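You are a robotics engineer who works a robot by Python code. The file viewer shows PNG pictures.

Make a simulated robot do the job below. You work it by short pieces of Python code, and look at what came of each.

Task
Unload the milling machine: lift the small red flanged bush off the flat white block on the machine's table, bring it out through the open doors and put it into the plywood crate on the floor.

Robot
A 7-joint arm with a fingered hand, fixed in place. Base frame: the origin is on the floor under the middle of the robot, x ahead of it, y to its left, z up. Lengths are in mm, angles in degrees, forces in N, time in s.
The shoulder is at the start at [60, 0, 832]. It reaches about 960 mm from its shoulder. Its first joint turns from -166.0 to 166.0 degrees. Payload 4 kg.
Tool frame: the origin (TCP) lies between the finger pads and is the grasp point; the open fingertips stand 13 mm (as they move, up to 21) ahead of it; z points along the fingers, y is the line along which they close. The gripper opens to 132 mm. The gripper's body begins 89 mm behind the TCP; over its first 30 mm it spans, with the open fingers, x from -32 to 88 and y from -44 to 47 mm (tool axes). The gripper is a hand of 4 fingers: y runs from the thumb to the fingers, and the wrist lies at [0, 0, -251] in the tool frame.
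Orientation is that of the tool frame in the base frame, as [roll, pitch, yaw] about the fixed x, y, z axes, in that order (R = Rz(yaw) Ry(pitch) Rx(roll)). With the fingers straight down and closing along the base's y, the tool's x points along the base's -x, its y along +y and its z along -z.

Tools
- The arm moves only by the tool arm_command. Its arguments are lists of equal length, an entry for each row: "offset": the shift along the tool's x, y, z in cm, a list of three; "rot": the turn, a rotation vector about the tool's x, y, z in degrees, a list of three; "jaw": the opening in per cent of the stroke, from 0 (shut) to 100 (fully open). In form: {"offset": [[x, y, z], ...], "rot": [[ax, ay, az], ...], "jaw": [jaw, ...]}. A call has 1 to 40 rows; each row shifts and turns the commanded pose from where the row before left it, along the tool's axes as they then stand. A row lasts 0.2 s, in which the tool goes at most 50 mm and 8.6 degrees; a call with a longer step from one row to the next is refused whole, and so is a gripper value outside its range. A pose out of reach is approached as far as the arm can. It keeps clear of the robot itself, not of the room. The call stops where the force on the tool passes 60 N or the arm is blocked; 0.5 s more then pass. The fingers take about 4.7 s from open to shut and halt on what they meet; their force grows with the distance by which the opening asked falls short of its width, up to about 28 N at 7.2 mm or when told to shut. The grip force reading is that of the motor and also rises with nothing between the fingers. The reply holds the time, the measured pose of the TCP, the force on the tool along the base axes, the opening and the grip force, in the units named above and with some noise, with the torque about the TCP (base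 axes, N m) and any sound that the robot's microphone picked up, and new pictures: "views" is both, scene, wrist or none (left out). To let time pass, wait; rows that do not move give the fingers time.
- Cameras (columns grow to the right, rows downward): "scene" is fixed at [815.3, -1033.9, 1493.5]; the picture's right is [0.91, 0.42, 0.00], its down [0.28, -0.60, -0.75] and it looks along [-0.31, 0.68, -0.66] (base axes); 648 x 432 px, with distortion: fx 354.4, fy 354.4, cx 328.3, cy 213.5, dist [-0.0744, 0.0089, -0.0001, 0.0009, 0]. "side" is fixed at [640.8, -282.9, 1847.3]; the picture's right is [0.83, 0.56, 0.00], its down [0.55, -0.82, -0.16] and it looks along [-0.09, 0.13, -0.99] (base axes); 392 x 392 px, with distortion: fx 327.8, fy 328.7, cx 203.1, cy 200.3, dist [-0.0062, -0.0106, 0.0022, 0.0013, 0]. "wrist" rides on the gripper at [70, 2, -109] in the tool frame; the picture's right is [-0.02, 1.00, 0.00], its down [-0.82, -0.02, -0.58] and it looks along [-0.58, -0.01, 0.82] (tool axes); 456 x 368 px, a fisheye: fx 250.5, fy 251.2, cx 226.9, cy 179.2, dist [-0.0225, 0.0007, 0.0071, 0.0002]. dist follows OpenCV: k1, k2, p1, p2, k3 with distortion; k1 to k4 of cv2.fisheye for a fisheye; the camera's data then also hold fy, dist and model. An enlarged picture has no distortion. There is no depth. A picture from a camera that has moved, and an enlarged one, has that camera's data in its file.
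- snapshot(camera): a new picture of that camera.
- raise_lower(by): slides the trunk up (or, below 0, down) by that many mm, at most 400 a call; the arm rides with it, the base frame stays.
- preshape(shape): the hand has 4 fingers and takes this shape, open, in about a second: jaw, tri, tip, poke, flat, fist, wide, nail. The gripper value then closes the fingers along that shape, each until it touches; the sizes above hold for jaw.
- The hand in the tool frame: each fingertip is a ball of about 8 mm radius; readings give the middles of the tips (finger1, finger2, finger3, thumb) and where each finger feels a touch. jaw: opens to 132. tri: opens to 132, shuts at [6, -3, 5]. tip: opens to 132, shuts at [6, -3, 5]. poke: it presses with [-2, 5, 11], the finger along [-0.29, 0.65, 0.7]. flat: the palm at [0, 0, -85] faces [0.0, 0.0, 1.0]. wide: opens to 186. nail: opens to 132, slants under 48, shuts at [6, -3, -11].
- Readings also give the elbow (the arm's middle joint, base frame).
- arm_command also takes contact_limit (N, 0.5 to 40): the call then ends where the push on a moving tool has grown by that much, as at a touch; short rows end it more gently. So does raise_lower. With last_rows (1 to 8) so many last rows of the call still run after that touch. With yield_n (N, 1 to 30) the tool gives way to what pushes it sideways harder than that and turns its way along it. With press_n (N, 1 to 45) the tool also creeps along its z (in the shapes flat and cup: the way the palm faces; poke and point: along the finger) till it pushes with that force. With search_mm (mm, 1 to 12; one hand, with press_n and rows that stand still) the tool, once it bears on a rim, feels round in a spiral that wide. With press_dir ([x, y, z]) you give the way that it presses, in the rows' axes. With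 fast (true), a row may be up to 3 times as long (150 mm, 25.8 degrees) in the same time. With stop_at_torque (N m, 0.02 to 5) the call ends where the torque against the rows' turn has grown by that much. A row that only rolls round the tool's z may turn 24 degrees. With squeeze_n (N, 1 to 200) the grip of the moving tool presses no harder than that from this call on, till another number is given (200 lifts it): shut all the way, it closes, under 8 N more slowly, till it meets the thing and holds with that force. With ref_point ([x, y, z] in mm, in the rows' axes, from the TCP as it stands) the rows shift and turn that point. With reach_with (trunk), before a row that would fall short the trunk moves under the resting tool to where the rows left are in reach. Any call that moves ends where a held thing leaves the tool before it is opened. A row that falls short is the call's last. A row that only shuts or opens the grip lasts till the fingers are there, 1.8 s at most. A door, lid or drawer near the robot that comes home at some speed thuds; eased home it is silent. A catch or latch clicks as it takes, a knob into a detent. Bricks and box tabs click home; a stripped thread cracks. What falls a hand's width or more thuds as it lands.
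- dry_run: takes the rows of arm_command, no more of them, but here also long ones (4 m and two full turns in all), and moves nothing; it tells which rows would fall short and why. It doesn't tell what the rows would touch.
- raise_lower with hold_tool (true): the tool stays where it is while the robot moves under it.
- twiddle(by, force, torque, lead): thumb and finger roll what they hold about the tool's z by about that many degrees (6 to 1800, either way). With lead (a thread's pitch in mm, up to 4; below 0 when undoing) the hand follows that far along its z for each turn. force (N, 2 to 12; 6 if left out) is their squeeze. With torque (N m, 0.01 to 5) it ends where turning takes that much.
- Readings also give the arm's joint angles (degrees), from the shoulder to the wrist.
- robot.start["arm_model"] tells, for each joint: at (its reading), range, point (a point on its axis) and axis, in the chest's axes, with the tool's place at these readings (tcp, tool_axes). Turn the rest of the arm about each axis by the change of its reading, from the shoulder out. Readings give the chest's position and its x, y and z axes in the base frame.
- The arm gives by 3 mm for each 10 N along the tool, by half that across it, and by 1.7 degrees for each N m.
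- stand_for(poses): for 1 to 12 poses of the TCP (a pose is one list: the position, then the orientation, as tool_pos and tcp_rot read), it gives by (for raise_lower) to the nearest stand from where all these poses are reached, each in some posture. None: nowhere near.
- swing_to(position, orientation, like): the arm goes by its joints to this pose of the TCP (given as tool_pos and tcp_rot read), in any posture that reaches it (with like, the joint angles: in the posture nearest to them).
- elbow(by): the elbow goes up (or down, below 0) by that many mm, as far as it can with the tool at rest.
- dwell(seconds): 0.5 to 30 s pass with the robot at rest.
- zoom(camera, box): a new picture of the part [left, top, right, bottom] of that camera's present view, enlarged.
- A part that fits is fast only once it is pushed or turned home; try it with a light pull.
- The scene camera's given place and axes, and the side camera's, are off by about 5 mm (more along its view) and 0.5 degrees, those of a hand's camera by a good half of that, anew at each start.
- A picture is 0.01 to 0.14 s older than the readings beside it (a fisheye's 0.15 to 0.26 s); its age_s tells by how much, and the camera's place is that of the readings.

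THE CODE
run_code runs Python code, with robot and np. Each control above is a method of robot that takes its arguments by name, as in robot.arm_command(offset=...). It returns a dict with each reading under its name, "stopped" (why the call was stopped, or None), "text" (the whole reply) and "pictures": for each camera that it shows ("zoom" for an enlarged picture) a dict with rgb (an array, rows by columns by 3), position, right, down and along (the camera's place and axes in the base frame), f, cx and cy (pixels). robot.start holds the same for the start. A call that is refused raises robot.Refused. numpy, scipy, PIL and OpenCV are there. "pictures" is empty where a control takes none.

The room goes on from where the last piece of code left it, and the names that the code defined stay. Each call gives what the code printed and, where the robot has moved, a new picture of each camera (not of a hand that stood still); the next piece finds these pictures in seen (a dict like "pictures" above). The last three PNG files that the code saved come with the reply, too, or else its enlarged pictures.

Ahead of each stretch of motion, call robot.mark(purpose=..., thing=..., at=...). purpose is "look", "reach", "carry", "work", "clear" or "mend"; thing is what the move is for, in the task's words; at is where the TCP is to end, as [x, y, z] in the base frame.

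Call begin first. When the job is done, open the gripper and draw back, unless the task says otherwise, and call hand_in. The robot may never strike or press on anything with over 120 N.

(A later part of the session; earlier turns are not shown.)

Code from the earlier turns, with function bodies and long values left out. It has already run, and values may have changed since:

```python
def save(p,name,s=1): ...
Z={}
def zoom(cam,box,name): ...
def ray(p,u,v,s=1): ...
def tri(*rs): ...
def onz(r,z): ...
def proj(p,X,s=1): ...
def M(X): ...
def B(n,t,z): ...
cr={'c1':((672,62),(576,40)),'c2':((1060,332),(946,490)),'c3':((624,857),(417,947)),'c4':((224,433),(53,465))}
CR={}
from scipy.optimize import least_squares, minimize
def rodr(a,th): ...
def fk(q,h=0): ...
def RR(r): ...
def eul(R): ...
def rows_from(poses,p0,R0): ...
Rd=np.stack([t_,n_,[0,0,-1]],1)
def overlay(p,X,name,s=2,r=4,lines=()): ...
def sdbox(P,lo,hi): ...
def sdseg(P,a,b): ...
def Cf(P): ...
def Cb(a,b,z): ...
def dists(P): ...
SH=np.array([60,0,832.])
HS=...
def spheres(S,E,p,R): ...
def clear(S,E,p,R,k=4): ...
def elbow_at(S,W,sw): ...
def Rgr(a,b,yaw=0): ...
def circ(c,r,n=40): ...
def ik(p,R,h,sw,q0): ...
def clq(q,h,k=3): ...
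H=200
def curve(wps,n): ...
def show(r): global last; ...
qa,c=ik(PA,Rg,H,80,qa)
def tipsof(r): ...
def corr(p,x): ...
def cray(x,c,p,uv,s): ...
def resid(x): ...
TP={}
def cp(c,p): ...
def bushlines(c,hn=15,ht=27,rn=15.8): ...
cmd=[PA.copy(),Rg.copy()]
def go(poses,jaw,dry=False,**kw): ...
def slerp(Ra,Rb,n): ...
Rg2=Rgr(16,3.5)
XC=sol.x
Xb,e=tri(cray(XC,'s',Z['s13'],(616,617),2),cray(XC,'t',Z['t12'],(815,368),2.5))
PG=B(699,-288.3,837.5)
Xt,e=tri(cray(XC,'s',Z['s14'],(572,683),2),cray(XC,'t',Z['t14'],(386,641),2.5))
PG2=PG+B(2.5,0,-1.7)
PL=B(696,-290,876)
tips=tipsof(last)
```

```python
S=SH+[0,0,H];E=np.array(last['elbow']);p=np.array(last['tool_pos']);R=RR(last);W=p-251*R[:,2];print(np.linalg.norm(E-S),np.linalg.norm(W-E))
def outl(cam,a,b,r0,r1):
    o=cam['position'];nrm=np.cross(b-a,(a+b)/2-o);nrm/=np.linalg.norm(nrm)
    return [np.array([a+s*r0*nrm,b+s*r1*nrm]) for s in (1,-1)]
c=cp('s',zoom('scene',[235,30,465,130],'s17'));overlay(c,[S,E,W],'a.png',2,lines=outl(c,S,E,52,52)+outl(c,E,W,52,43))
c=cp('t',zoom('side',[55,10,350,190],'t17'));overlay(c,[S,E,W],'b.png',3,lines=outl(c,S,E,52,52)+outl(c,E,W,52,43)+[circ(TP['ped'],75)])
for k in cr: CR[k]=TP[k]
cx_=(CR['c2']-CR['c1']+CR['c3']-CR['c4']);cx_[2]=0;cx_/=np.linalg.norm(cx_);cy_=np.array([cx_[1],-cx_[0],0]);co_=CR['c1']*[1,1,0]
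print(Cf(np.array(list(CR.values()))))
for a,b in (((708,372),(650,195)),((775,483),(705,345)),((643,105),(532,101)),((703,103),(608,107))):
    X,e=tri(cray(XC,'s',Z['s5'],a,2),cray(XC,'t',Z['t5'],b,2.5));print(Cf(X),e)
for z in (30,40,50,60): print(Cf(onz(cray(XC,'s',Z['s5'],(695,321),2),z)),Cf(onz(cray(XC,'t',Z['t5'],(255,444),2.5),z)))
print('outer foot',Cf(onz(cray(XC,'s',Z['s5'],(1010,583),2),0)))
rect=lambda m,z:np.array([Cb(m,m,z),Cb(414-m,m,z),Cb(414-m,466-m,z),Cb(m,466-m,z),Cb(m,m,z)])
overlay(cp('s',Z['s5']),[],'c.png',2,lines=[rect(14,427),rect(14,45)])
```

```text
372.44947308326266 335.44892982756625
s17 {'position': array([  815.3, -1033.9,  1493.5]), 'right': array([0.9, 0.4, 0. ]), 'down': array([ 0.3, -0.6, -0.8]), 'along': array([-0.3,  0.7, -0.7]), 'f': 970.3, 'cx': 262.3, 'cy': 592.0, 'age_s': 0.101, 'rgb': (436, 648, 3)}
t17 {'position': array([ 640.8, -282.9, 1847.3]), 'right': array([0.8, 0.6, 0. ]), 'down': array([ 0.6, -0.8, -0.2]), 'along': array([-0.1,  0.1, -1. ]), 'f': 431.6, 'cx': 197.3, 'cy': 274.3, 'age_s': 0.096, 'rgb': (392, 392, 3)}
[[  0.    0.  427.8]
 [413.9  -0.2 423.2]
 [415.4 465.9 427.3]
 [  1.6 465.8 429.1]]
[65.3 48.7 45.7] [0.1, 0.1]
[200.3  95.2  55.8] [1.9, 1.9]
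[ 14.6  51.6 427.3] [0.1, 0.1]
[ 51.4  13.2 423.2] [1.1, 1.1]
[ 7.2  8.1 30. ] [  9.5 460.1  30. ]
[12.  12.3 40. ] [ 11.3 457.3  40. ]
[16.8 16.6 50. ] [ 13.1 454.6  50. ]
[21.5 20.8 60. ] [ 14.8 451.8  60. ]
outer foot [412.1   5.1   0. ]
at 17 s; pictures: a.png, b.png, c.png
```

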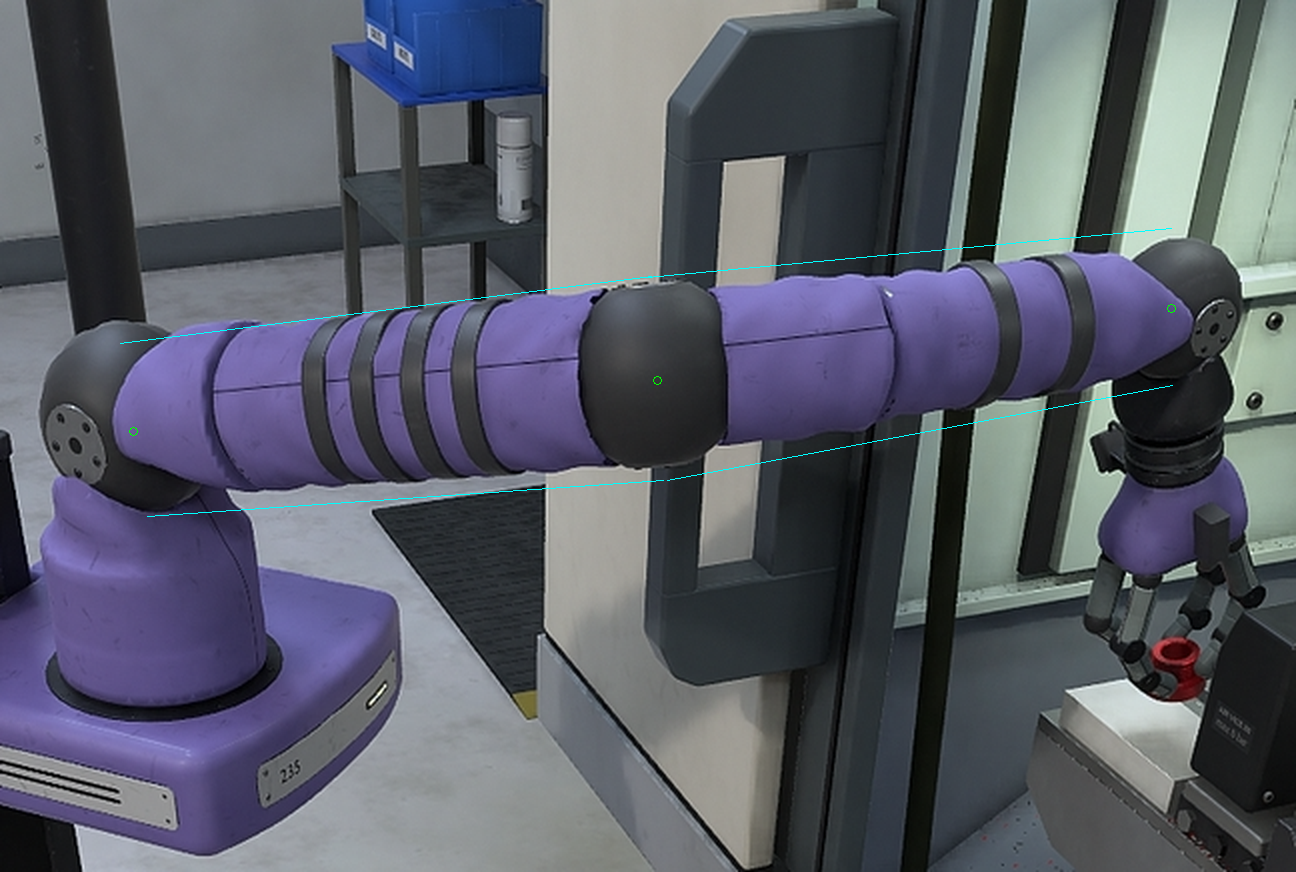

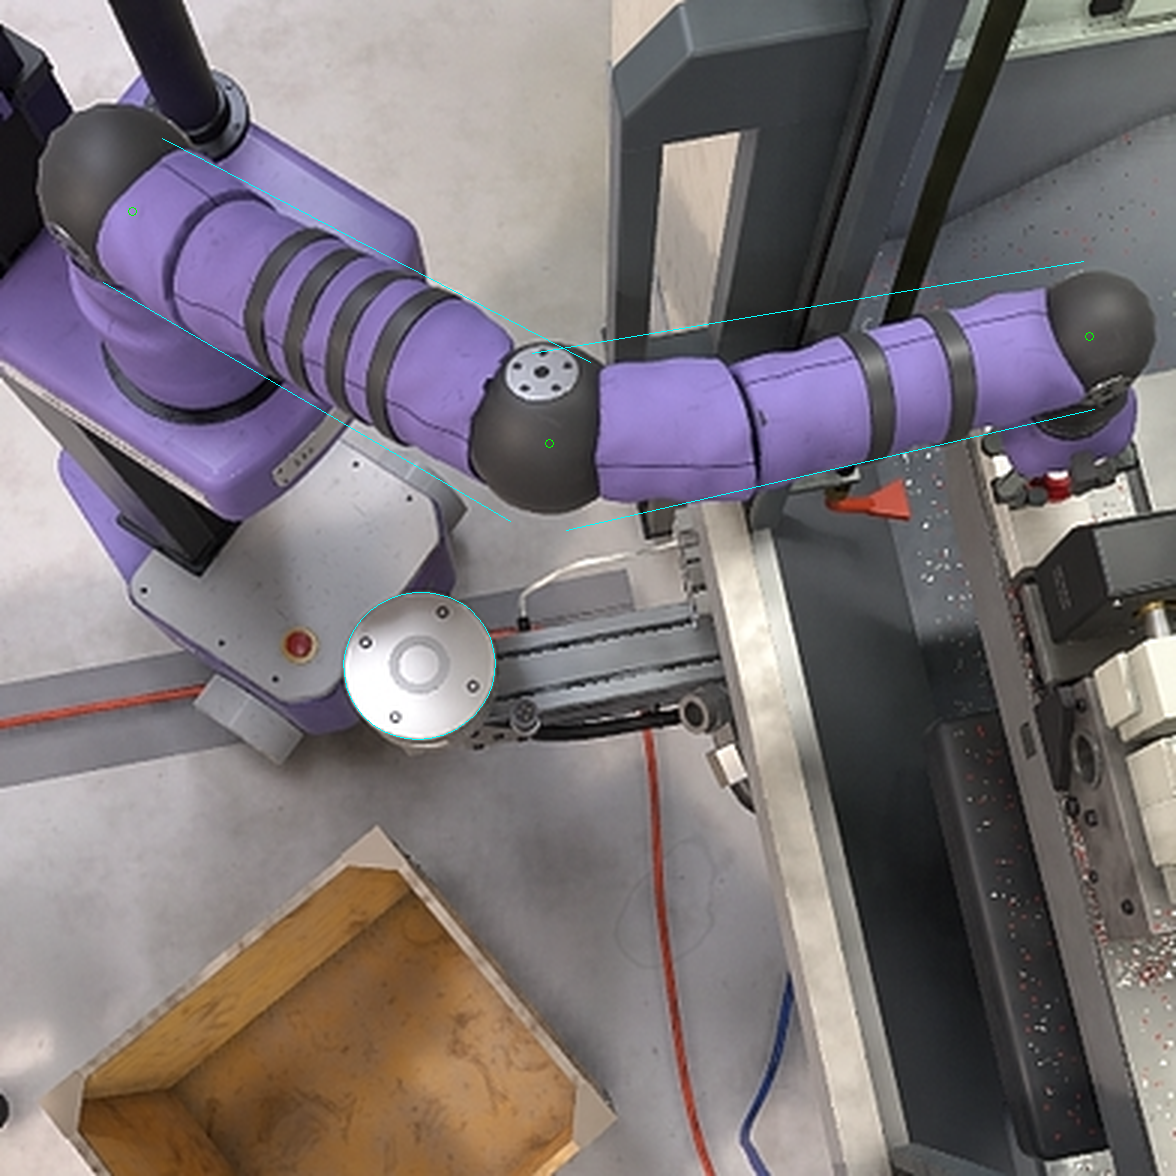

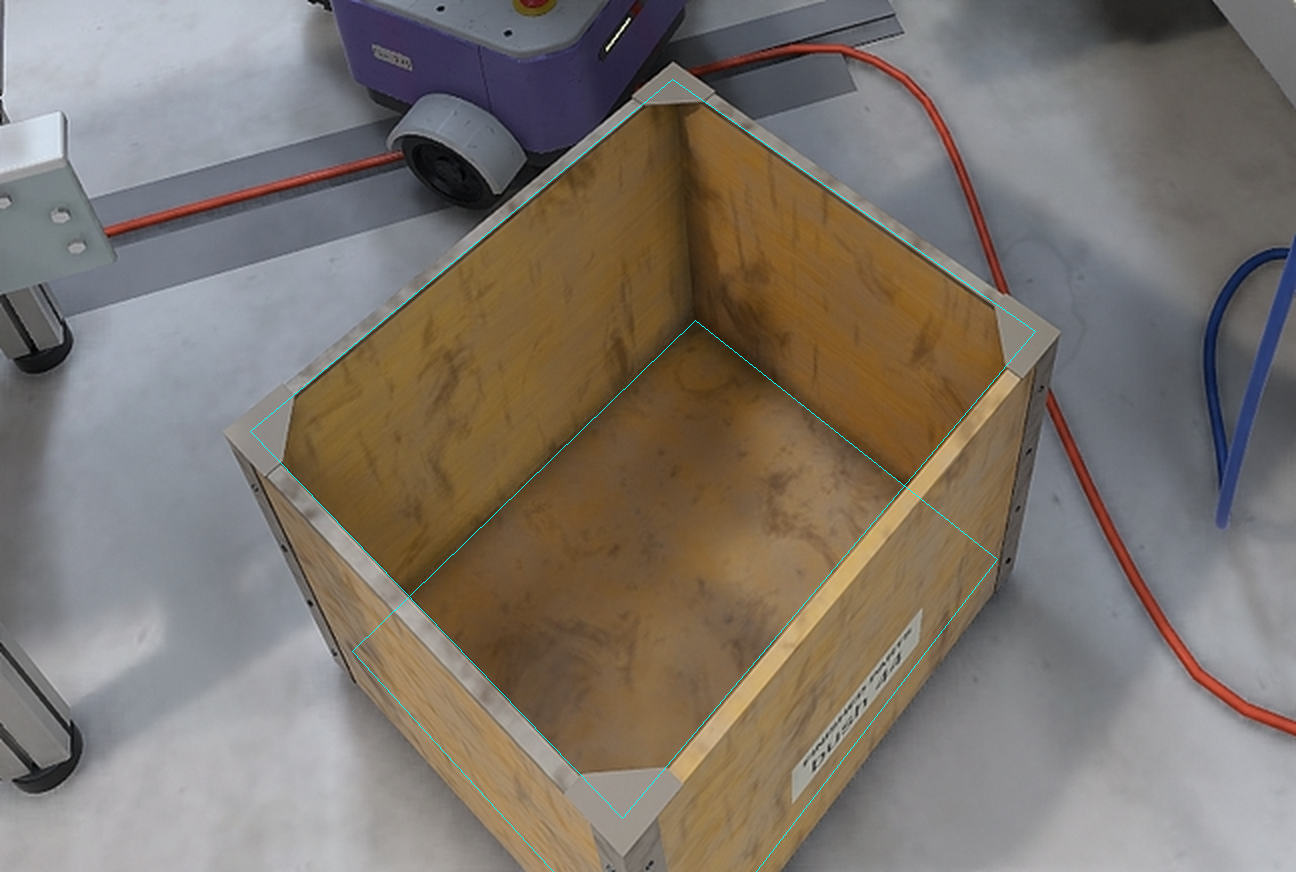

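```python
L1=371.;L2=333.
CB={'wA':((0,0,0),(15,466,427)),'wB':((0,0,0),(415,15,427)),'wC':((400,0,0),(415,466,427)),'wD':((0,451,0),(415,466,427))}
_d=dists
def dists(P):
    D=_d(P);q=np.stack([np.linalg.norm(P[:,:2]-[295,-87],axis=1)-76,P[:,2]-613],1)
    D['ped']=np.linalg.norm(np.maximum(q,0),axis=1)+np.minimum(q.max(1),0);return D
def spheres(S,E,p,R):
    W=p-251*R[:,2];u=np.linspace(0,1,40)[:,None]
    P=np.vstack([S+(E-S)*u,E+(W-E)*u,p+HS[:,:3]@R.T]);r=np.r_[np.full(40,49),np.linspace(43,38,40),HS[:,3]]
    return P,r
def mind(S,E,p,R):
    P,r=spheres(S,E,p,R);return min((d-r).min() for d in dists(P).values())
Rz=lambda a:rodr(np.array([0,0,1.]),np.radians(a))
best={}
for yaw in (-30,-60,-90):
  for h in (-262,-240,-215,-190):
    R=Rz(yaw)@Rd;S=SH+[0,0,h]
    def f(x):
        p=Cb(x[0],x[1],68);E=elbow_at(S,p+[0,0,251],x[2])
        return 1e3 if E is None else -mind(S,E,p,R)
    s=min((minimize(f,x0,method='Nelder-Mead') for x0 in ([190,150,15],[170,170,5],[200,125,25])),key=lambda s:s.fun)
    p=Cb(s.x[0],s.x[1],68);E=elbow_at(S,p+[0,0,251],s.x[2]);q,c=ik(p,R,h,s.x[2],np.array([55,95,20,50,-20,30,0]))
    best[yaw,h]=(s.x,p,q);print(yaw,h,s.x,p,clear(S,E,p,R),q,c)
```

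```text
-30 -262 [183.3 124.5  23.7] [ 453.  -405.7   68. ] [(23, 'ped', 21), (23, 'wA', 56), (23, 'wB', 88), (41, 'gusset', 56)] [ 58.6  83.8  21.8  69.5 -41.   34.3 -35.4] 0.0
-30 -240 [183.3 124.4  25. ] [ 452.9 -405.6   68. ] [(23, 'ped', 21), (23, 'wA', 56), (23, 'wB', 88), (40, 'gusset', 56)] [ 58.6  87.2  22.5  66.2 -42.6  34.4 -35.3] 0.0
-30 -215 [182.9 123.7  26.4] [ 452.8 -404.9   68. ] [(22, 'ped', 21), (22, 'wA', 57), (22, 'wB', 88), (39, 'gusset', 56)] [ 58.5  91.2  23.3  62.2 -44.1  34.7 -35.5] 0.0
-30 -190 [172.7 122.6  25. ] [ 443.2 -401.    68. ] [(21, 'ped', 22), (21, 'wA', 58), (21, 'wB', 88), (37, 'gusset', 57)] [ 58.1  94.   21.6  60.7 -43.   32.6 -36.5] 0.0
-60 -262 [182.4 133.4  22. ] [ 449.6 -414.    68. ] [(22, 'ped', 21), (22, 'wA', 56), (22, 'wB', 88), (42, 'gusset', 56)] [ 58.4  83.8  20.2  68.3 -37.7  34.2  -8.5] 0.0
-60 -240 [182.3 133.6  23.1] [ 449.4 -414.2   68. ] [(22, 'ped', 21), (22, 'wA', 57), (23, 'wB', 88), (42, 'gusset', 56)] [ 58.4  87.3  20.9  65.  -39.1  34.3  -8.4] 0.0
-60 -215 [181.9 132.6  24.5] [ 449.3 -413.2   68. ] [(22, 'ped', 22), (22, 'wA', 57), (22, 'wB', 88), (41, 'gusset', 56)] [ 58.3  91.3  21.7  61.  -40.6  34.6  -8.6] 0.0
-60 -190 [171.6 131.4  23. ] [ 439.7 -409.2   68. ] [(20, 'ped', 22), (20, 'wA', 57), (20, 'wB', 88), (39, 'gusset', 57)] [ 57.8  94.   19.9  59.5 -39.2  32.5  -9.7] 0.0
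-90 -262 [183.4 123.7  23.9] [ 453.2 -405.    68. ] [(23, 'ped', 21), (23, 'wA', 57), (23, 'wB', 88), (40, 'gusset', 56)] [ 58.6  83.8  21.9  69.5 -41.2  34.3  24.8] 0.0
-90 -240 [183.4 123.6  25.2] [ 453.2 -404.9   68. ] [(23, 'ped', 21), (23, 'wA', 57), (23, 'wB', 88), (40, 'gusset', 56)] [ 58.7  87.3  22.6  66.3 -42.9  34.4  25. ] 0.0
-90 -215 [183.  123.   26.6] [ 453.  -404.2   68. ] [(22, 'ped', 21), (22, 'wA', 57), (22, 'wB', 88), (39, 'gusset', 56)] [ 58.6  91.2  23.4  62.3 -44.3  34.7  24.7] 0.0
-90 -190 [172.7 121.9  25.2] [ 443.5 -400.3   68. ] [(21, 'ped', 22), (21, 'wA', 57), (21, 'wB', 88), (37, 'gusset', 57)] [ 58.1  94.   21.7  60.8 -43.3  32.6  23.8] 0.0
at 17 s; pictures: none, as the robot has not moved
```

```python
Rc=Rz(-15)@Rd;HC=-215
PCf=np.array([451,-409,68.]);PC=PCf+[0,0,H-HC]
print(clear(SH+[0,0,HC],elbow_at(SH+[0,0,HC],PCf+[0,0,251],25.5),PCf,Rc))
qc,c=ik(PC,Rc,H,25.5,np.array([58,91,22,61,-42,34,-45]));print(qc,c)
PO=B(470,-420,905);Ro=Rgr(8,2)
out=list(zip(curve([PL,B(650,-300,900),B(580,-350,912),PO],9),slerp(Rg2,Ro,9)))
S=SH+[0,0,H]
for p,R in out: print(M(p),clear(S,elbow_at(S,p-251*R[:,2],74),p,R,2))
go(out,0,dry=True)
qo,c=ik(PO,Ro,H,76,qa);print(qo)
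def chk(qs,qe,h):
  for u in np.linspace(0,1,11):
    q=qs+(qe-qs)*u;pts,t,R=fk(q,h);D=dists((t+10*R[:,2])[None]);k=min(D,key=lambda k:D[k][0])
    print(round(u,1),t,R[:,2]*10,clq(q,h,2),'bush',k,(D[k]-28).round())
chk(qo,qc,H)
```

```text
[(22, 'ped', 21), (22, 'wA', 57), (38, 'wB', 88), (40, 'gusset', 56)]
[ 58.4  91.2  22.5  61.6 -42.4  34.6 -52. ] 0.0
[ 669.6 -294.1  890.8] [(33, 'vicetop', 96), (34, 'vice', 96)]
[ 644.  -302.7  902.3] [(25, 'vicetop', 96), (35, 'vice', 96)]
[ 619.5 -318.1  908.8] [(20, 'vicetop', 96), (39, 'vice', 96)]
[ 595.7 -337.2  911.5] [(34, 'vicetop', 96), (51, 'Ldoor', 88)]
[ 571.5 -356.5  912. ] [(53, 'Ldoor', 88), (56, 'vicetop', 96)]
[ 546.8 -374.1  911.2] [(63, 'Ldoor', 88), (76, 'vice2', 96)]
[ 521.5 -390.2  909.6] [(78, 'Ldoor', 88), (96, 'vice2', 96)]
[ 495.8 -405.4  907.5] [(93, 'Ldoor', 88), (121, 'vice2', 96)]
[ 470. -420.  905.] [(110, 'Ldoor', 88), (146, 'vice2', 96)]
every row is in reach
fingertips at the last pose, as now bent (base frame): [[625.0, 57.0, 904.0], [652.0, 33.0, 902.0], [630.0, 11.0, 897.0], [608.0, 41.0, 901.0]]
[ 40.9  71.7  87.6  86.  -69.5  81.   -0.5]
0.0 [629.3  35.4 905. ] [ 0.7  1.2 -9.9] [(110, 'Ldoor', 88), (146, 'vice2', 96)] bush vice2 [169.]
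0.1 [635.4   1.8 856.1] [ 0.3  1.5 -9.9] [(148, 'Ldoor', 88), (164, 'vice2', 92)] bush sill [148.]
0.2 [636.9 -35.  807.4] [ 0.1  1.8 -9.8] [(166, 'sill', 96), (186, 'Ldoor', 88)] bush sill [100.]
0.3 [633.5 -74.9 759.2] [-0.1  2.  -9.8] [(117, 'sill', 96), (219, 'vice2', 92)] bush sill [63.]
0.4 [ 624.7 -117.6  711.9] [-0.1  2.1 -9.8] [(81, 'sill', 96), (200, 'Rhandle', 80)] bush sill [60.]
0.5 [ 610.2 -162.9  666. ] [-0.1  2.1 -9.8] [(80, 'sill', 92), (189, 'Rhandle', 80)] bush sill [96.]
0.6 [ 589.8 -210.3  622.2] [-0.   1.9 -9.8] [(117, 'sill', 92), (194, 'Rhandle', 80)] bush sill [144.]
0.7 [ 563.4 -259.3  581.2] [ 0.   1.6 -9.9] [(170, 'sill', 92), (173, 'wB', 98)] bush wB [124.]
0.8 [ 531.1 -309.2  543.9] [ 0.1  1.2 -9.9] [(143, 'wB', 94), (176, 'ped', 88)] bush wB [79.]
0.9 [ 493.4 -359.3  510.9] [  0.1   0.6 -10. ] [(113, 'wB', 92), (172, 'gusset', 94)] bush wB [63.]
1.0 [ 451. -409.  483.] [ -0.   0. -10.] [(104, 'wB', 92), (142, 'wA', 94)] bush wB [94.]
at 17 s; pictures: scene, wrist, side
```

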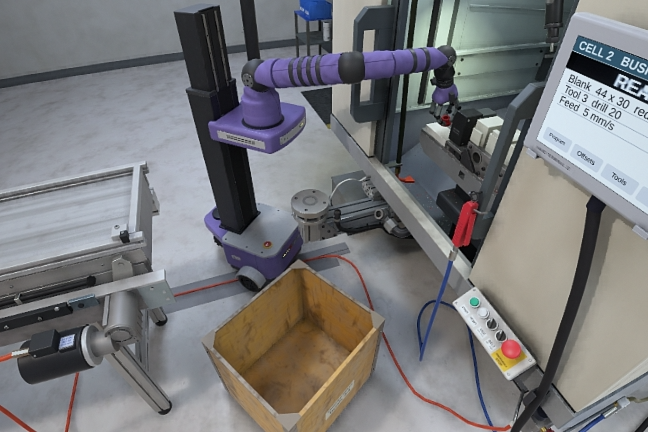

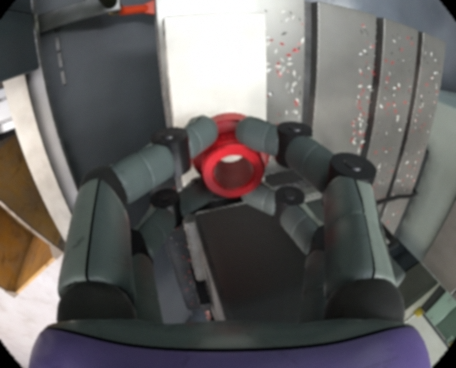

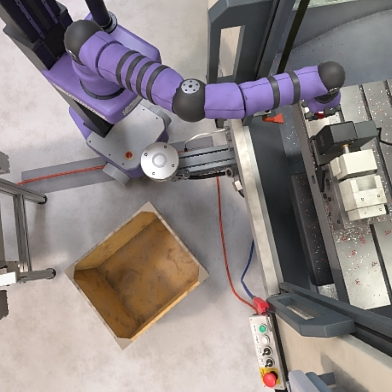

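```python
for i in (12,14,16,18): HS[i,1]=np.sign(HS[i,1])*54
PO=B(435,-435,900);Ro=Rgr(8,1)
out=list(zip(curve([PL,B(632,-296,900),B(565,-350,912),PO],10),slerp(Rg2,Ro,10)))
cl=[clear(S,elbow_at(S,p-251*R[:,2],74),p,R,1)[0] for p,R in out];print(cl)
assert min(c[0] for c in cl)>22
robot.mark(purpose='carry',thing='small red flanged bush',at=PO.round().tolist())
r=go(out,0)
assert not r['stopped'] and r['width']>12
qo=np.array(r['joint angles']);chk(qo,qc,H)
assert min(clq(qo+(qc-qo)*u,H,1)[0][0] for u in np.linspace(0,1,15))>60
robot.mark(purpose='carry',thing='small red flanged bush',at=PC.round().tolist())
show(robot.swing_to(position=PC.tolist(),orientation=eul(Rc).tolist(),like=qc.tolist()));cmd[:]=[PC.copy(),Rc.copy()]
overlay(cp('w',zoom('wrist',[150,80,310,230],'w18')),[],'c.png',1.5)
```

```text
[(37, 'vice', 96), (33, 'vicetop', 96), (27, 'vicetop', 96), (35, 'vicetop', 96), (43, 'Ldoor', 88), (57, 'Ldoor', 88), (75, 'Ldoor', 88), (92, 'Ldoor', 88), (111, 'Ldoor', 88), (134, 'Ldoor', 88)]
time_s: 19.8
tool_pos: [614.8, 0.3, 900.4]
tcp_rot: [171.9, -0.9, 135.0]
wrist_force: [-0.7, 0.7, -1.2]
moment: [-0.02, 0.03, 0.02]
width: 17.9
gripper_force: 9.7
shape: jaw
fingertips: [[18.0, 12.3, 3.9], [-18.0, 14.9, 3.9], [-17.6, -17.5, 4.9], [18.7, -11.8, 3.1]]
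touch: [[14.5, 8.9, 4.6], [-15.9, 11.4, 7.2], [-13.6, -14.8, 13.3], [14.3, -13.9, 11.8]]
joint angles: [46.6, 68.6, 84.3, 89.8, -66.7, 76.7, -4.0]
elbow: [324.3, -229.1, 1159.6]
joints allow a turn about the tool's z of: [260.0, -170.0]
trunk travel left (down, up): [-477.0, 113.0]
chest position: [-3.4, 6.9, 1031.9]
chest axes: [[1.0, -0.0001, 0.0035], [0.0001, 1.0, -0.0058], [-0.0035, 0.0058, 1.0]]
M tcp [ 434.9 -434.5  900.4] h 200.0 swivel 73 [(133, 'Ldoor', 88), (161, 'Lhandle', 88), (172, 'vice2', 96), (180, 'vicetop', 92)]
0.0 [617.8  -5.5 899.4] [ 0.9  1.2 -9.9] [(140, 'Ldoor', 88), (168, 'Lhandle', 88)] bush sill [192.]
0.1 [623.4 -36.9 853.1] [ 0.5  1.5 -9.9] [(177, 'Ldoor', 88), (191, 'vice2', 92)] bush sill [147.]
0.2 [624.7 -71.  806.4] [ 0.3  1.8 -9.8] [(167, 'sill', 96), (213, 'Ldoor', 88)] bush sill [108.]
0.3 [ 621.3 -107.7  759.6] [ 0.1  2.  -9.8] [(124, 'sill', 96), (215, 'Rhandle', 80)] bush sill [83.]
0.4 [ 612.8 -146.7  713.3] [ 0.1  2.1 -9.8] [(96, 'sill', 96), (198, 'Rhandle', 80)] bush sill [87.]
0.5 [ 598.8 -187.8  668. ] [ 0.1  2.  -9.8] [(98, 'sill', 92), (195, 'Rhandle', 80)] bush sill [121.]
0.6 [ 579.3 -230.6  624.4] [ 0.1  1.9 -9.8] [(131, 'sill', 92), (197, 'ped', 94)] bush sill [166.]
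0.7 [ 554.3 -274.7  583.3] [ 0.2  1.6 -9.9] [(175, 'wB', 98), (178, 'sill', 92)] bush wB [122.]
0.8 [ 524.2 -319.5  545.6] [ 0.1  1.2 -9.9] [(146, 'wB', 96), (177, 'ped', 88)] bush wB [81.]
0.9 [ 489.5 -364.4  511.9] [  0.1   0.6 -10. ] [(114, 'wB', 92), (172, 'gusset', 94)] bush wB [67.]
1.0 [ 451. -409.  483.] [ -0.   0. -10.] [(100, 'wB', 92), (137, 'wA', 94)] bush wB [94.]
time_s: 23.0
tool_pos: [451.6, -407.9, 482.6]
tcp_rot: [-180.0, 0.1, 120.0]
wrist_force: [1.2, 0.5, -0.5]
moment: [-0.06, 0.03, -0.01]
width: 17.7
gripper_force: 10.0
shape: jaw
fingertips: [[18.0, 12.3, 3.9], [-18.0, 14.9, 3.9], [-17.6, -17.5, 4.9], [18.7, -11.8, 3.1]]
touch: [[13.6, 8.3, 4.8], [-14.3, 10.7, 6.9], [-14.5, -15.4, 13.6], [15.1, -14.3, 12.2]]
joint angles: [57.8, 92.3, 22.0, 59.5, -40.3, 35.3, -53.9]
elbow: [267.9, -301.4, 985.2]
trunk travel left (down, up): [-477.0, 113.0]
chest position: [-4.3, 5.0, 1034.8]
chest axes: [[1.0, -0.0001, 0.0036], [0.0001, 1.0, -0.0055], [-0.0036, 0.0055, 1.0]]
M tcp [  30.9 -607.8  482.6] h 200.0 swivel 25 [(99, 'wB', 92), (137, 'wA', 94), (169, 'gusset', 94), (178, 'wC', 96)]
w18 {'position': array([ 416.5, -346.9,  591.3]), 'right': array([0.9, 0.5, 0. ]), 'down': array([ 0.4, -0.7,  0.6]), 'along': array([ 0.3, -0.5, -0.8]), 'f': 646.4, 'cx': 218.3, 'cy': 300.0, 'age_s': 0.193, 'rgb': (456, 456, 3)}
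at 23 s; pictures: scene, wrist, side, c.png
```

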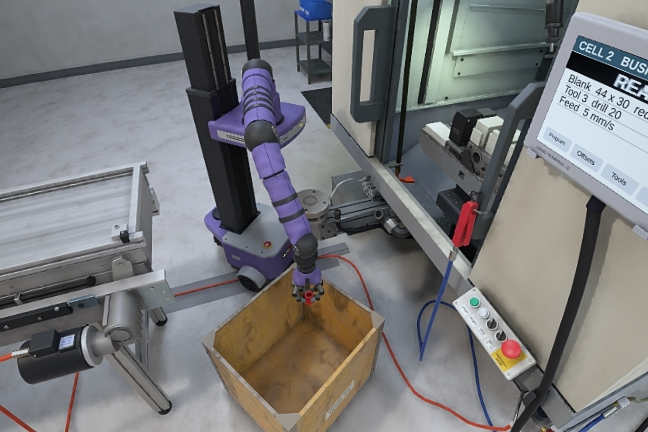

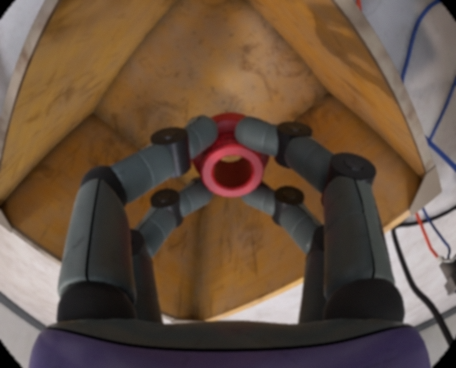

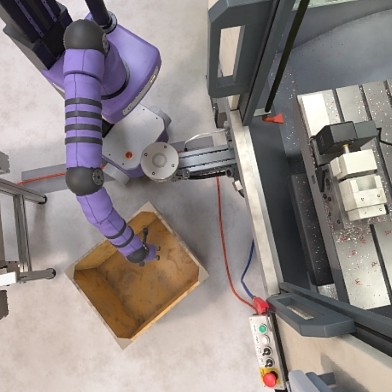

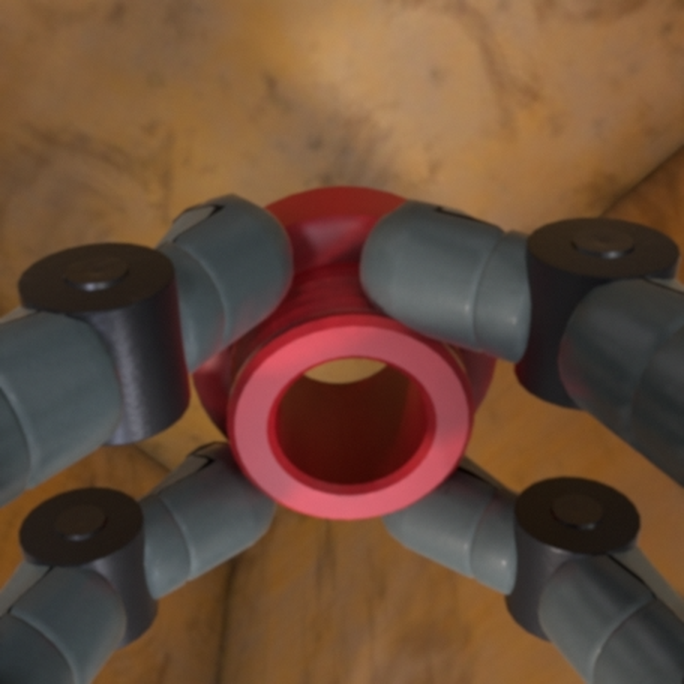

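```python
for uv in ((835,555),(900,515),(950,470),(980,425)): print(onz(cray(XC,'s',Z['s9'],uv,2.5),665))
for uv in ((845,618),(905,575),(950,530),(978,490)): print('low',onz(cray(XC,'s',Z['s9'],uv,2.5),600))
for uv in ((225,490),(300,425),(420,260)): print('side',onz(cray(XC,'t',Z['t17'],uv,3),865))
E=np.array(last['elbow']);p=np.array(last['tool_pos']);R=RR(last)
for d in (100,200,300,350,385,415,430): print(d,clear(S-[0,0,d],E-[0,0,d],p-[0,0,d],R))
overlay(cp('w',seen['wrist']),[Cb(14,452,45),Cb(400,452,45),Cb(400,14,45),CR['c2']],'a.png',2.5)
```

```text
[140.3 -93.7 665. ]
[162.2 -15.6 665. ]
[168.6  69.5 665. ]
[157.4 153.4 665. ]
low [146.5 -99.7 600. ]
low [164.2 -20.  600. ]
low [168.2  62.1 600. ]
low [161.  135.4 600. ]
side [151.8 -96.  865. ]
side [169.1 -17.2 865. ]
side [165.9 156.1 865. ]
100 [(47, 'wB', 92), (103, 'wA', 94), (106, 'gusset', 88), (153, 'wC', 96)]
200 [(36, 'wB', 88), (78, 'gusset', 88), (93, 'wA', 88), (152, 'ped', 27)]
300 [(36, 'wB', 88), (65, 'ped', 24), (93, 'wA', 88), (105, 'gusset', 67)]
350 [(31, 'ped', 23), (36, 'wB', 88), (62, 'wA', 62), (75, 'gusset', 62)]
385 [(19, 'ped', 22), (36, 'wB', 88), (39, 'wA', 59), (54, 'gusset', 58)]
415 [(19, 'ped', 22), (20, 'wA', 56), (36, 'gusset', 55), (36, 'wB', 88)]
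430 [(10, 'wA', 55), (19, 'ped', 22), (27, 'gusset', 54), (36, 'wB', 88)]
at 23 s; pictures: a.png
```

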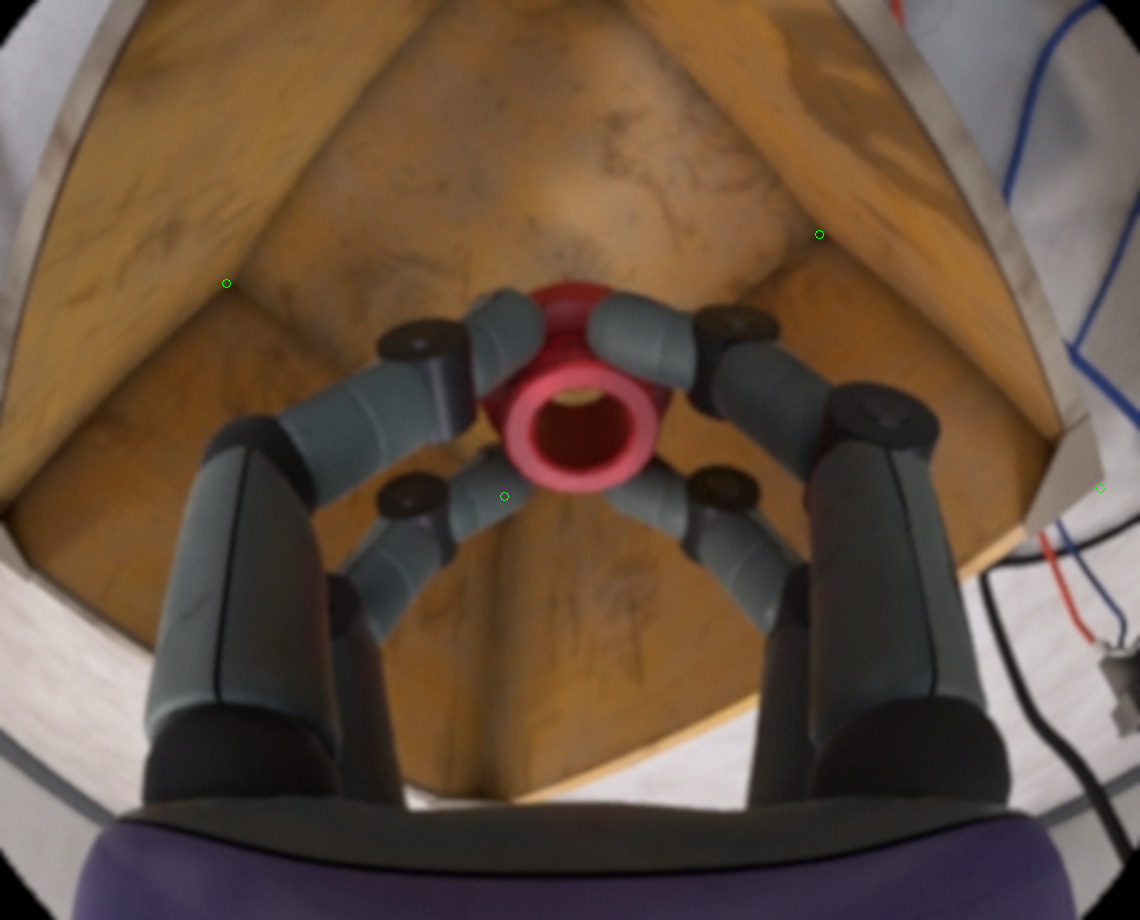

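```python
robot.mark(purpose='carry',thing='small red flanged bush',at=[451,-408,68])
show(robot.raise_lower(by=-360))
S=SH+[0,0,-160];E=np.array(last['elbow']);p=np.array(last['tool_pos']);R=RR(last);W=p-251*R[:,2]
c=cp('s',zoom('scene',[205,150,385,350],'s19'));overlay(c,[S,E,W],'a.png',2.5,lines=outl(c,S,E,49,49)+outl(c,E,W,43,38))
c=cp('t',zoom('side',[70,100,220,290],'t19'));overlay(c,[S,E,W],'b.png',2.5,lines=outl(c,S,E,49,49)+outl(c,E,W,43,38))
W19=robot.snapshot(camera='wrist')['pictures']['wrist']
overlay(cp('w',W19),[Cb(14,452,45),Cb(400,452,45),Cb(400,14,45)]+[Cb(400,b,45) for b in range(50,450,50)]+[Cb(a,452,45) for a in range(50,400,50)]+[Cb(a,14,45) for a in range(150,400,50)]+[Cb(14,b,45) for b in range(150,450,50)],'c.png',2.5)
```

```text
time_s: 26.1
tool_pos: [450.4, -410.3, 279.5]
tcp_rot: [-180.0, 0.1, 119.8]
wrist_force: [-0.5, -0.6, 0.4]
moment: [-0.04, -0.02, 0.02]
width: 7.8
gripper_force: 10.1
shape: jaw
fingertips: [[17.4, 5.5, 2.1], [-18.3, 5.7, 1.6], [-18.1, -6.4, 1.6], [18.9, -5.7, 2.7]]
joint angles: [57.9, 92.9, 22.0, 59.0, -40.5, 35.2, -53.9]
elbow: [267.7, -301.1, 780.3]
trunk travel left (down, up): [-280.0, 310.0]
chest position: [-2.7, 4.6, 835.8]
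chest axes: [[1.0, -0.0001, 0.0037], [0.0001, 1.0, -0.0056], [-0.0037, 0.0056, 1.0]]
heard: thud
stopped: the held thing left the tool; the commanded pose is now the measured one
M tcp [  28.4 -608.6  279.5] h 3.0 swivel 25 [(39, 'wB', 88), (80, 'gusset', 88), (93, 'wA', 88), (150, 'ped', 28)]
s19 {'position': array([  815.3, -1033.9,  1493.5]), 'right': array([0.9, 0.4, 0. ]), 'down': array([ 0.3, -0.6, -0.8]), 'along': array([-0.3,  0.7, -0.7]), 'f': 758.9, 'cx': 397.4, 'cy': 137.5, 'age_s': 0.086, 'rgb': (436, 648, 3)}
t19 {'position': array([ 640.8, -282.9, 1847.3]), 'right': array([0.8, 0.6, 0. ]), 'down': array([ 0.6, -0.8, -0.2]), 'along': array([-0.1,  0.1, -1. ]), 'f': 675.9, 'cx': 316.5, 'cy': 207.5, 'age_s': 0.082, 'rgb': (392, 392, 3)}
at 26 s; pictures: scene, wrist, side, a.png, b.png, c.png
```

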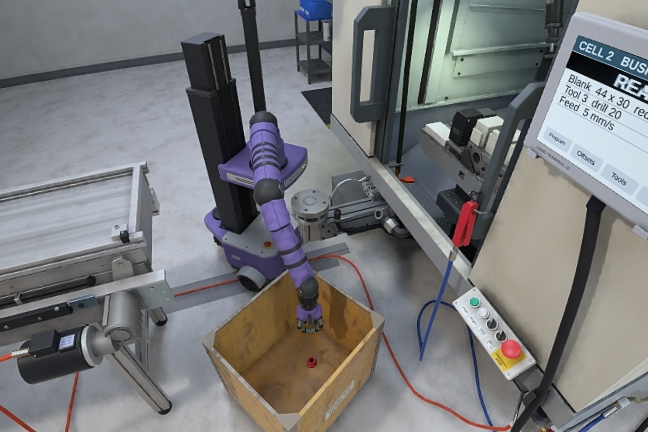

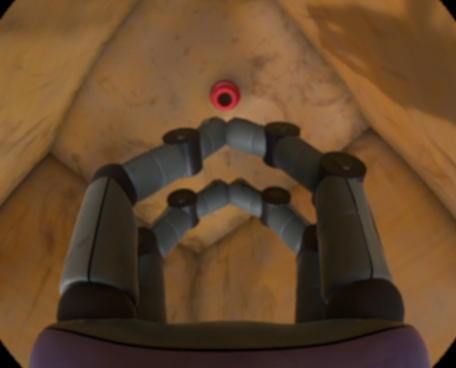

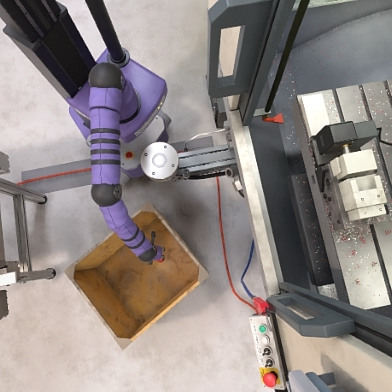

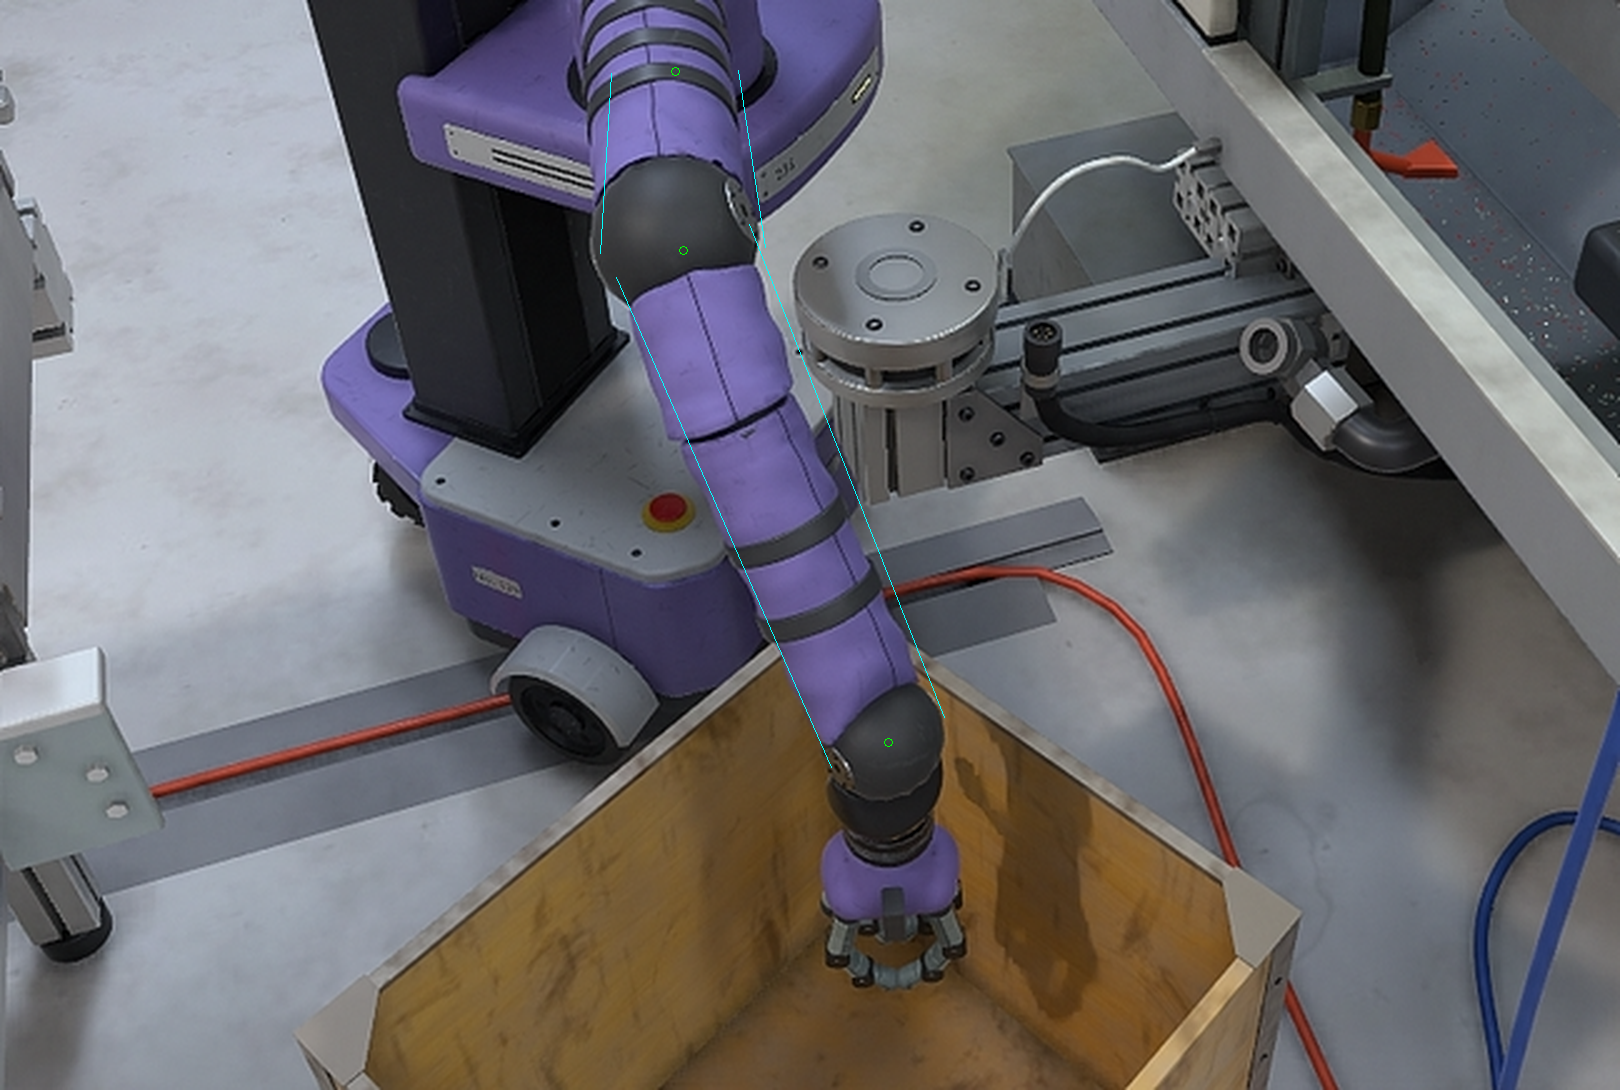

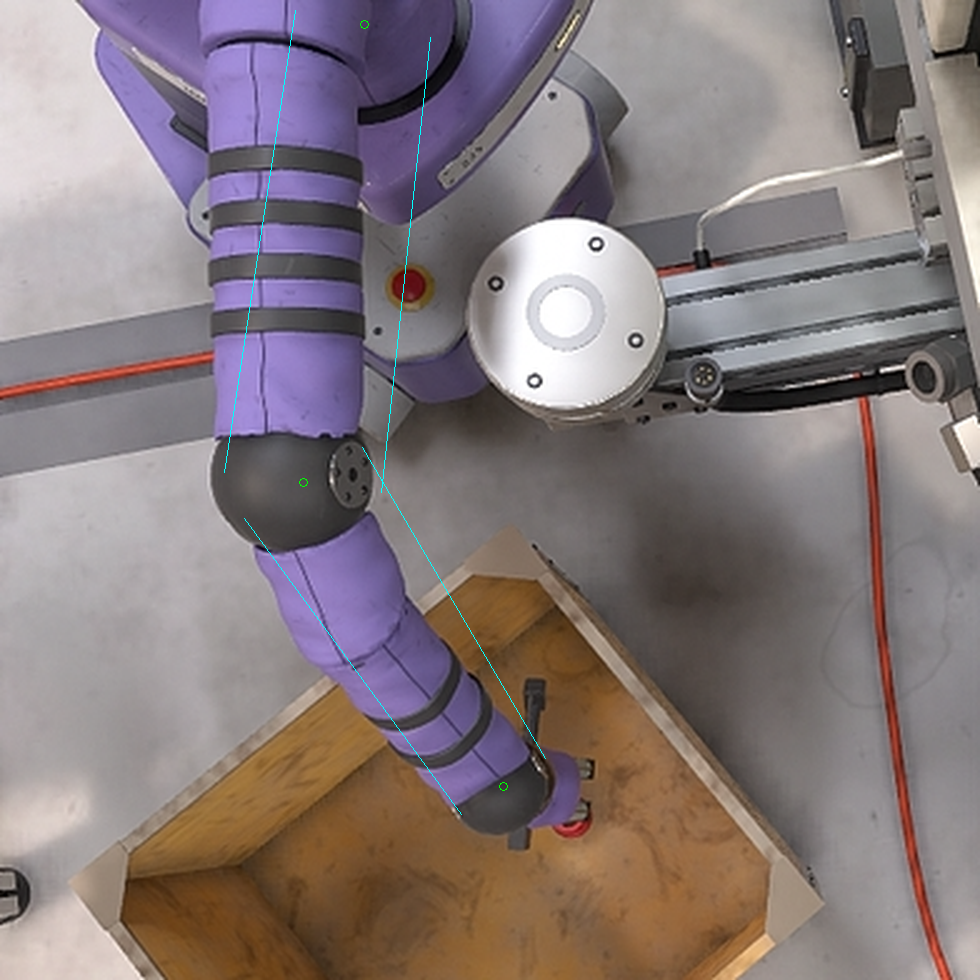

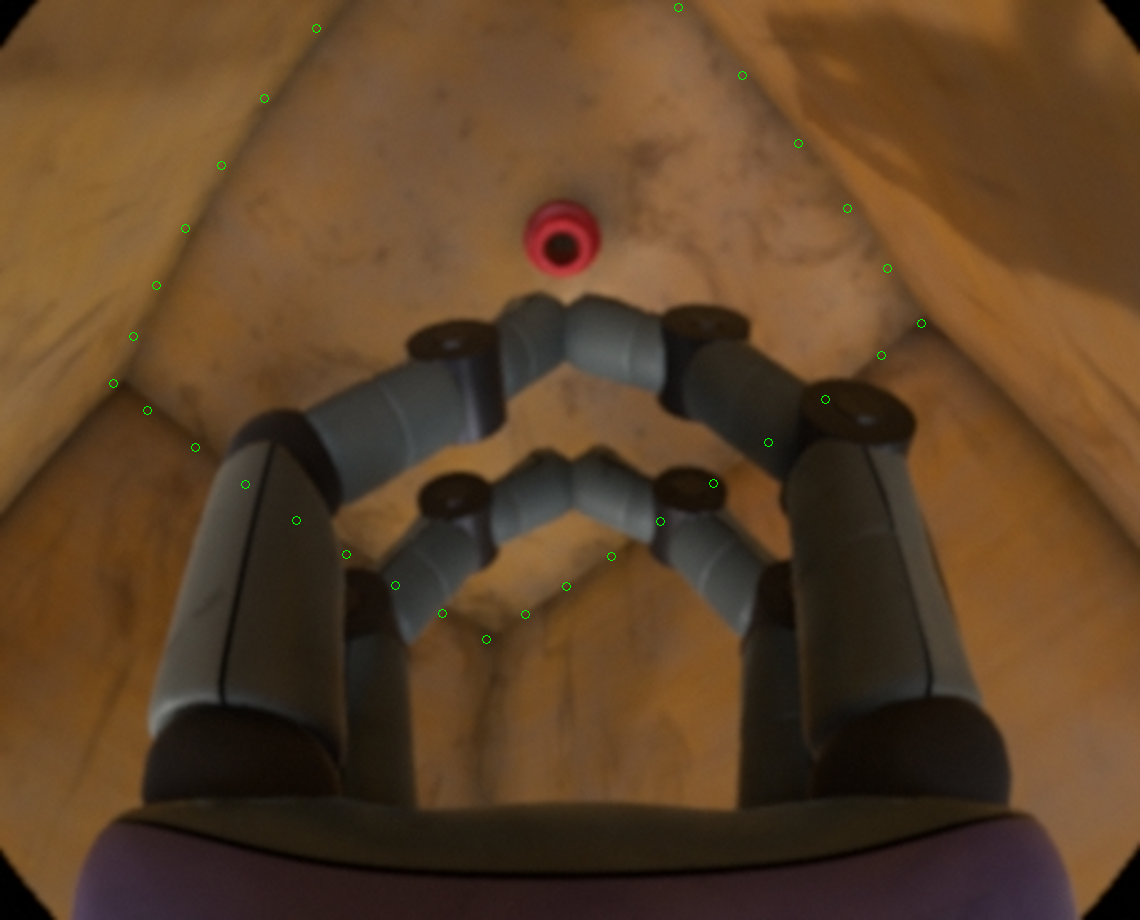

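```python
save(zoom('scene',[292,347,332,377],'s20'),'a.png',1.5)
save(zoom('wrist',[185,55,265,135],'w20'),'b.png',1.5)
X,e=tri(cray(XC,'w',W19,(561,248),2.5),cray(XC,'s',seen['scene'],(312,361),1));print(X,Cf(X),e)
overlay(cp('s',zoom('scene',[190,245,400,432],'s21')),list(CR.values()),'c.png',2)
```

```text
s20 {'position': array([  815.3, -1033.9,  1493.5]), 'right': array([0.9, 0.4, 0. ]), 'down': array([ 0.3, -0.6, -0.8]), 'along': array([-0.3,  0.7, -0.7]), 'f': 4923.0, 'cx': 555.3, 'cy': -1874.7, 'age_s': 0.087, 'rgb': (436, 648, 3)}
w20 {'position': array([ 416.7, -347.4,  388.9]), 'right': array([0.9, 0.5, 0. ]), 'down': array([ 0.4, -0.7,  0.6]), 'along': array([ 0.3, -0.5, -0.8]), 'f': 1230.6, 'cx': 238.1, 'cy': 675.1, 'age_s': 0.192, 'rgb': (456, 456, 3)}
[ 459.9 -437.9   63.3] [198.9 153.4  63.3] [2.5, 2.5]
s21 {'position': array([  815.3, -1033.9,  1493.5]), 'right': array([0.9, 0.4, 0. ]), 'down': array([ 0.3, -0.6, -0.8]), 'along': array([-0.3,  0.7, -0.7]), 'f': 787.6, 'cx': 402.3, 'cy': -70.3, 'age_s': 0.087, 'rgb': (436, 648, 3)}
at 26 s; pictures: a.png, b.png, c.png
```

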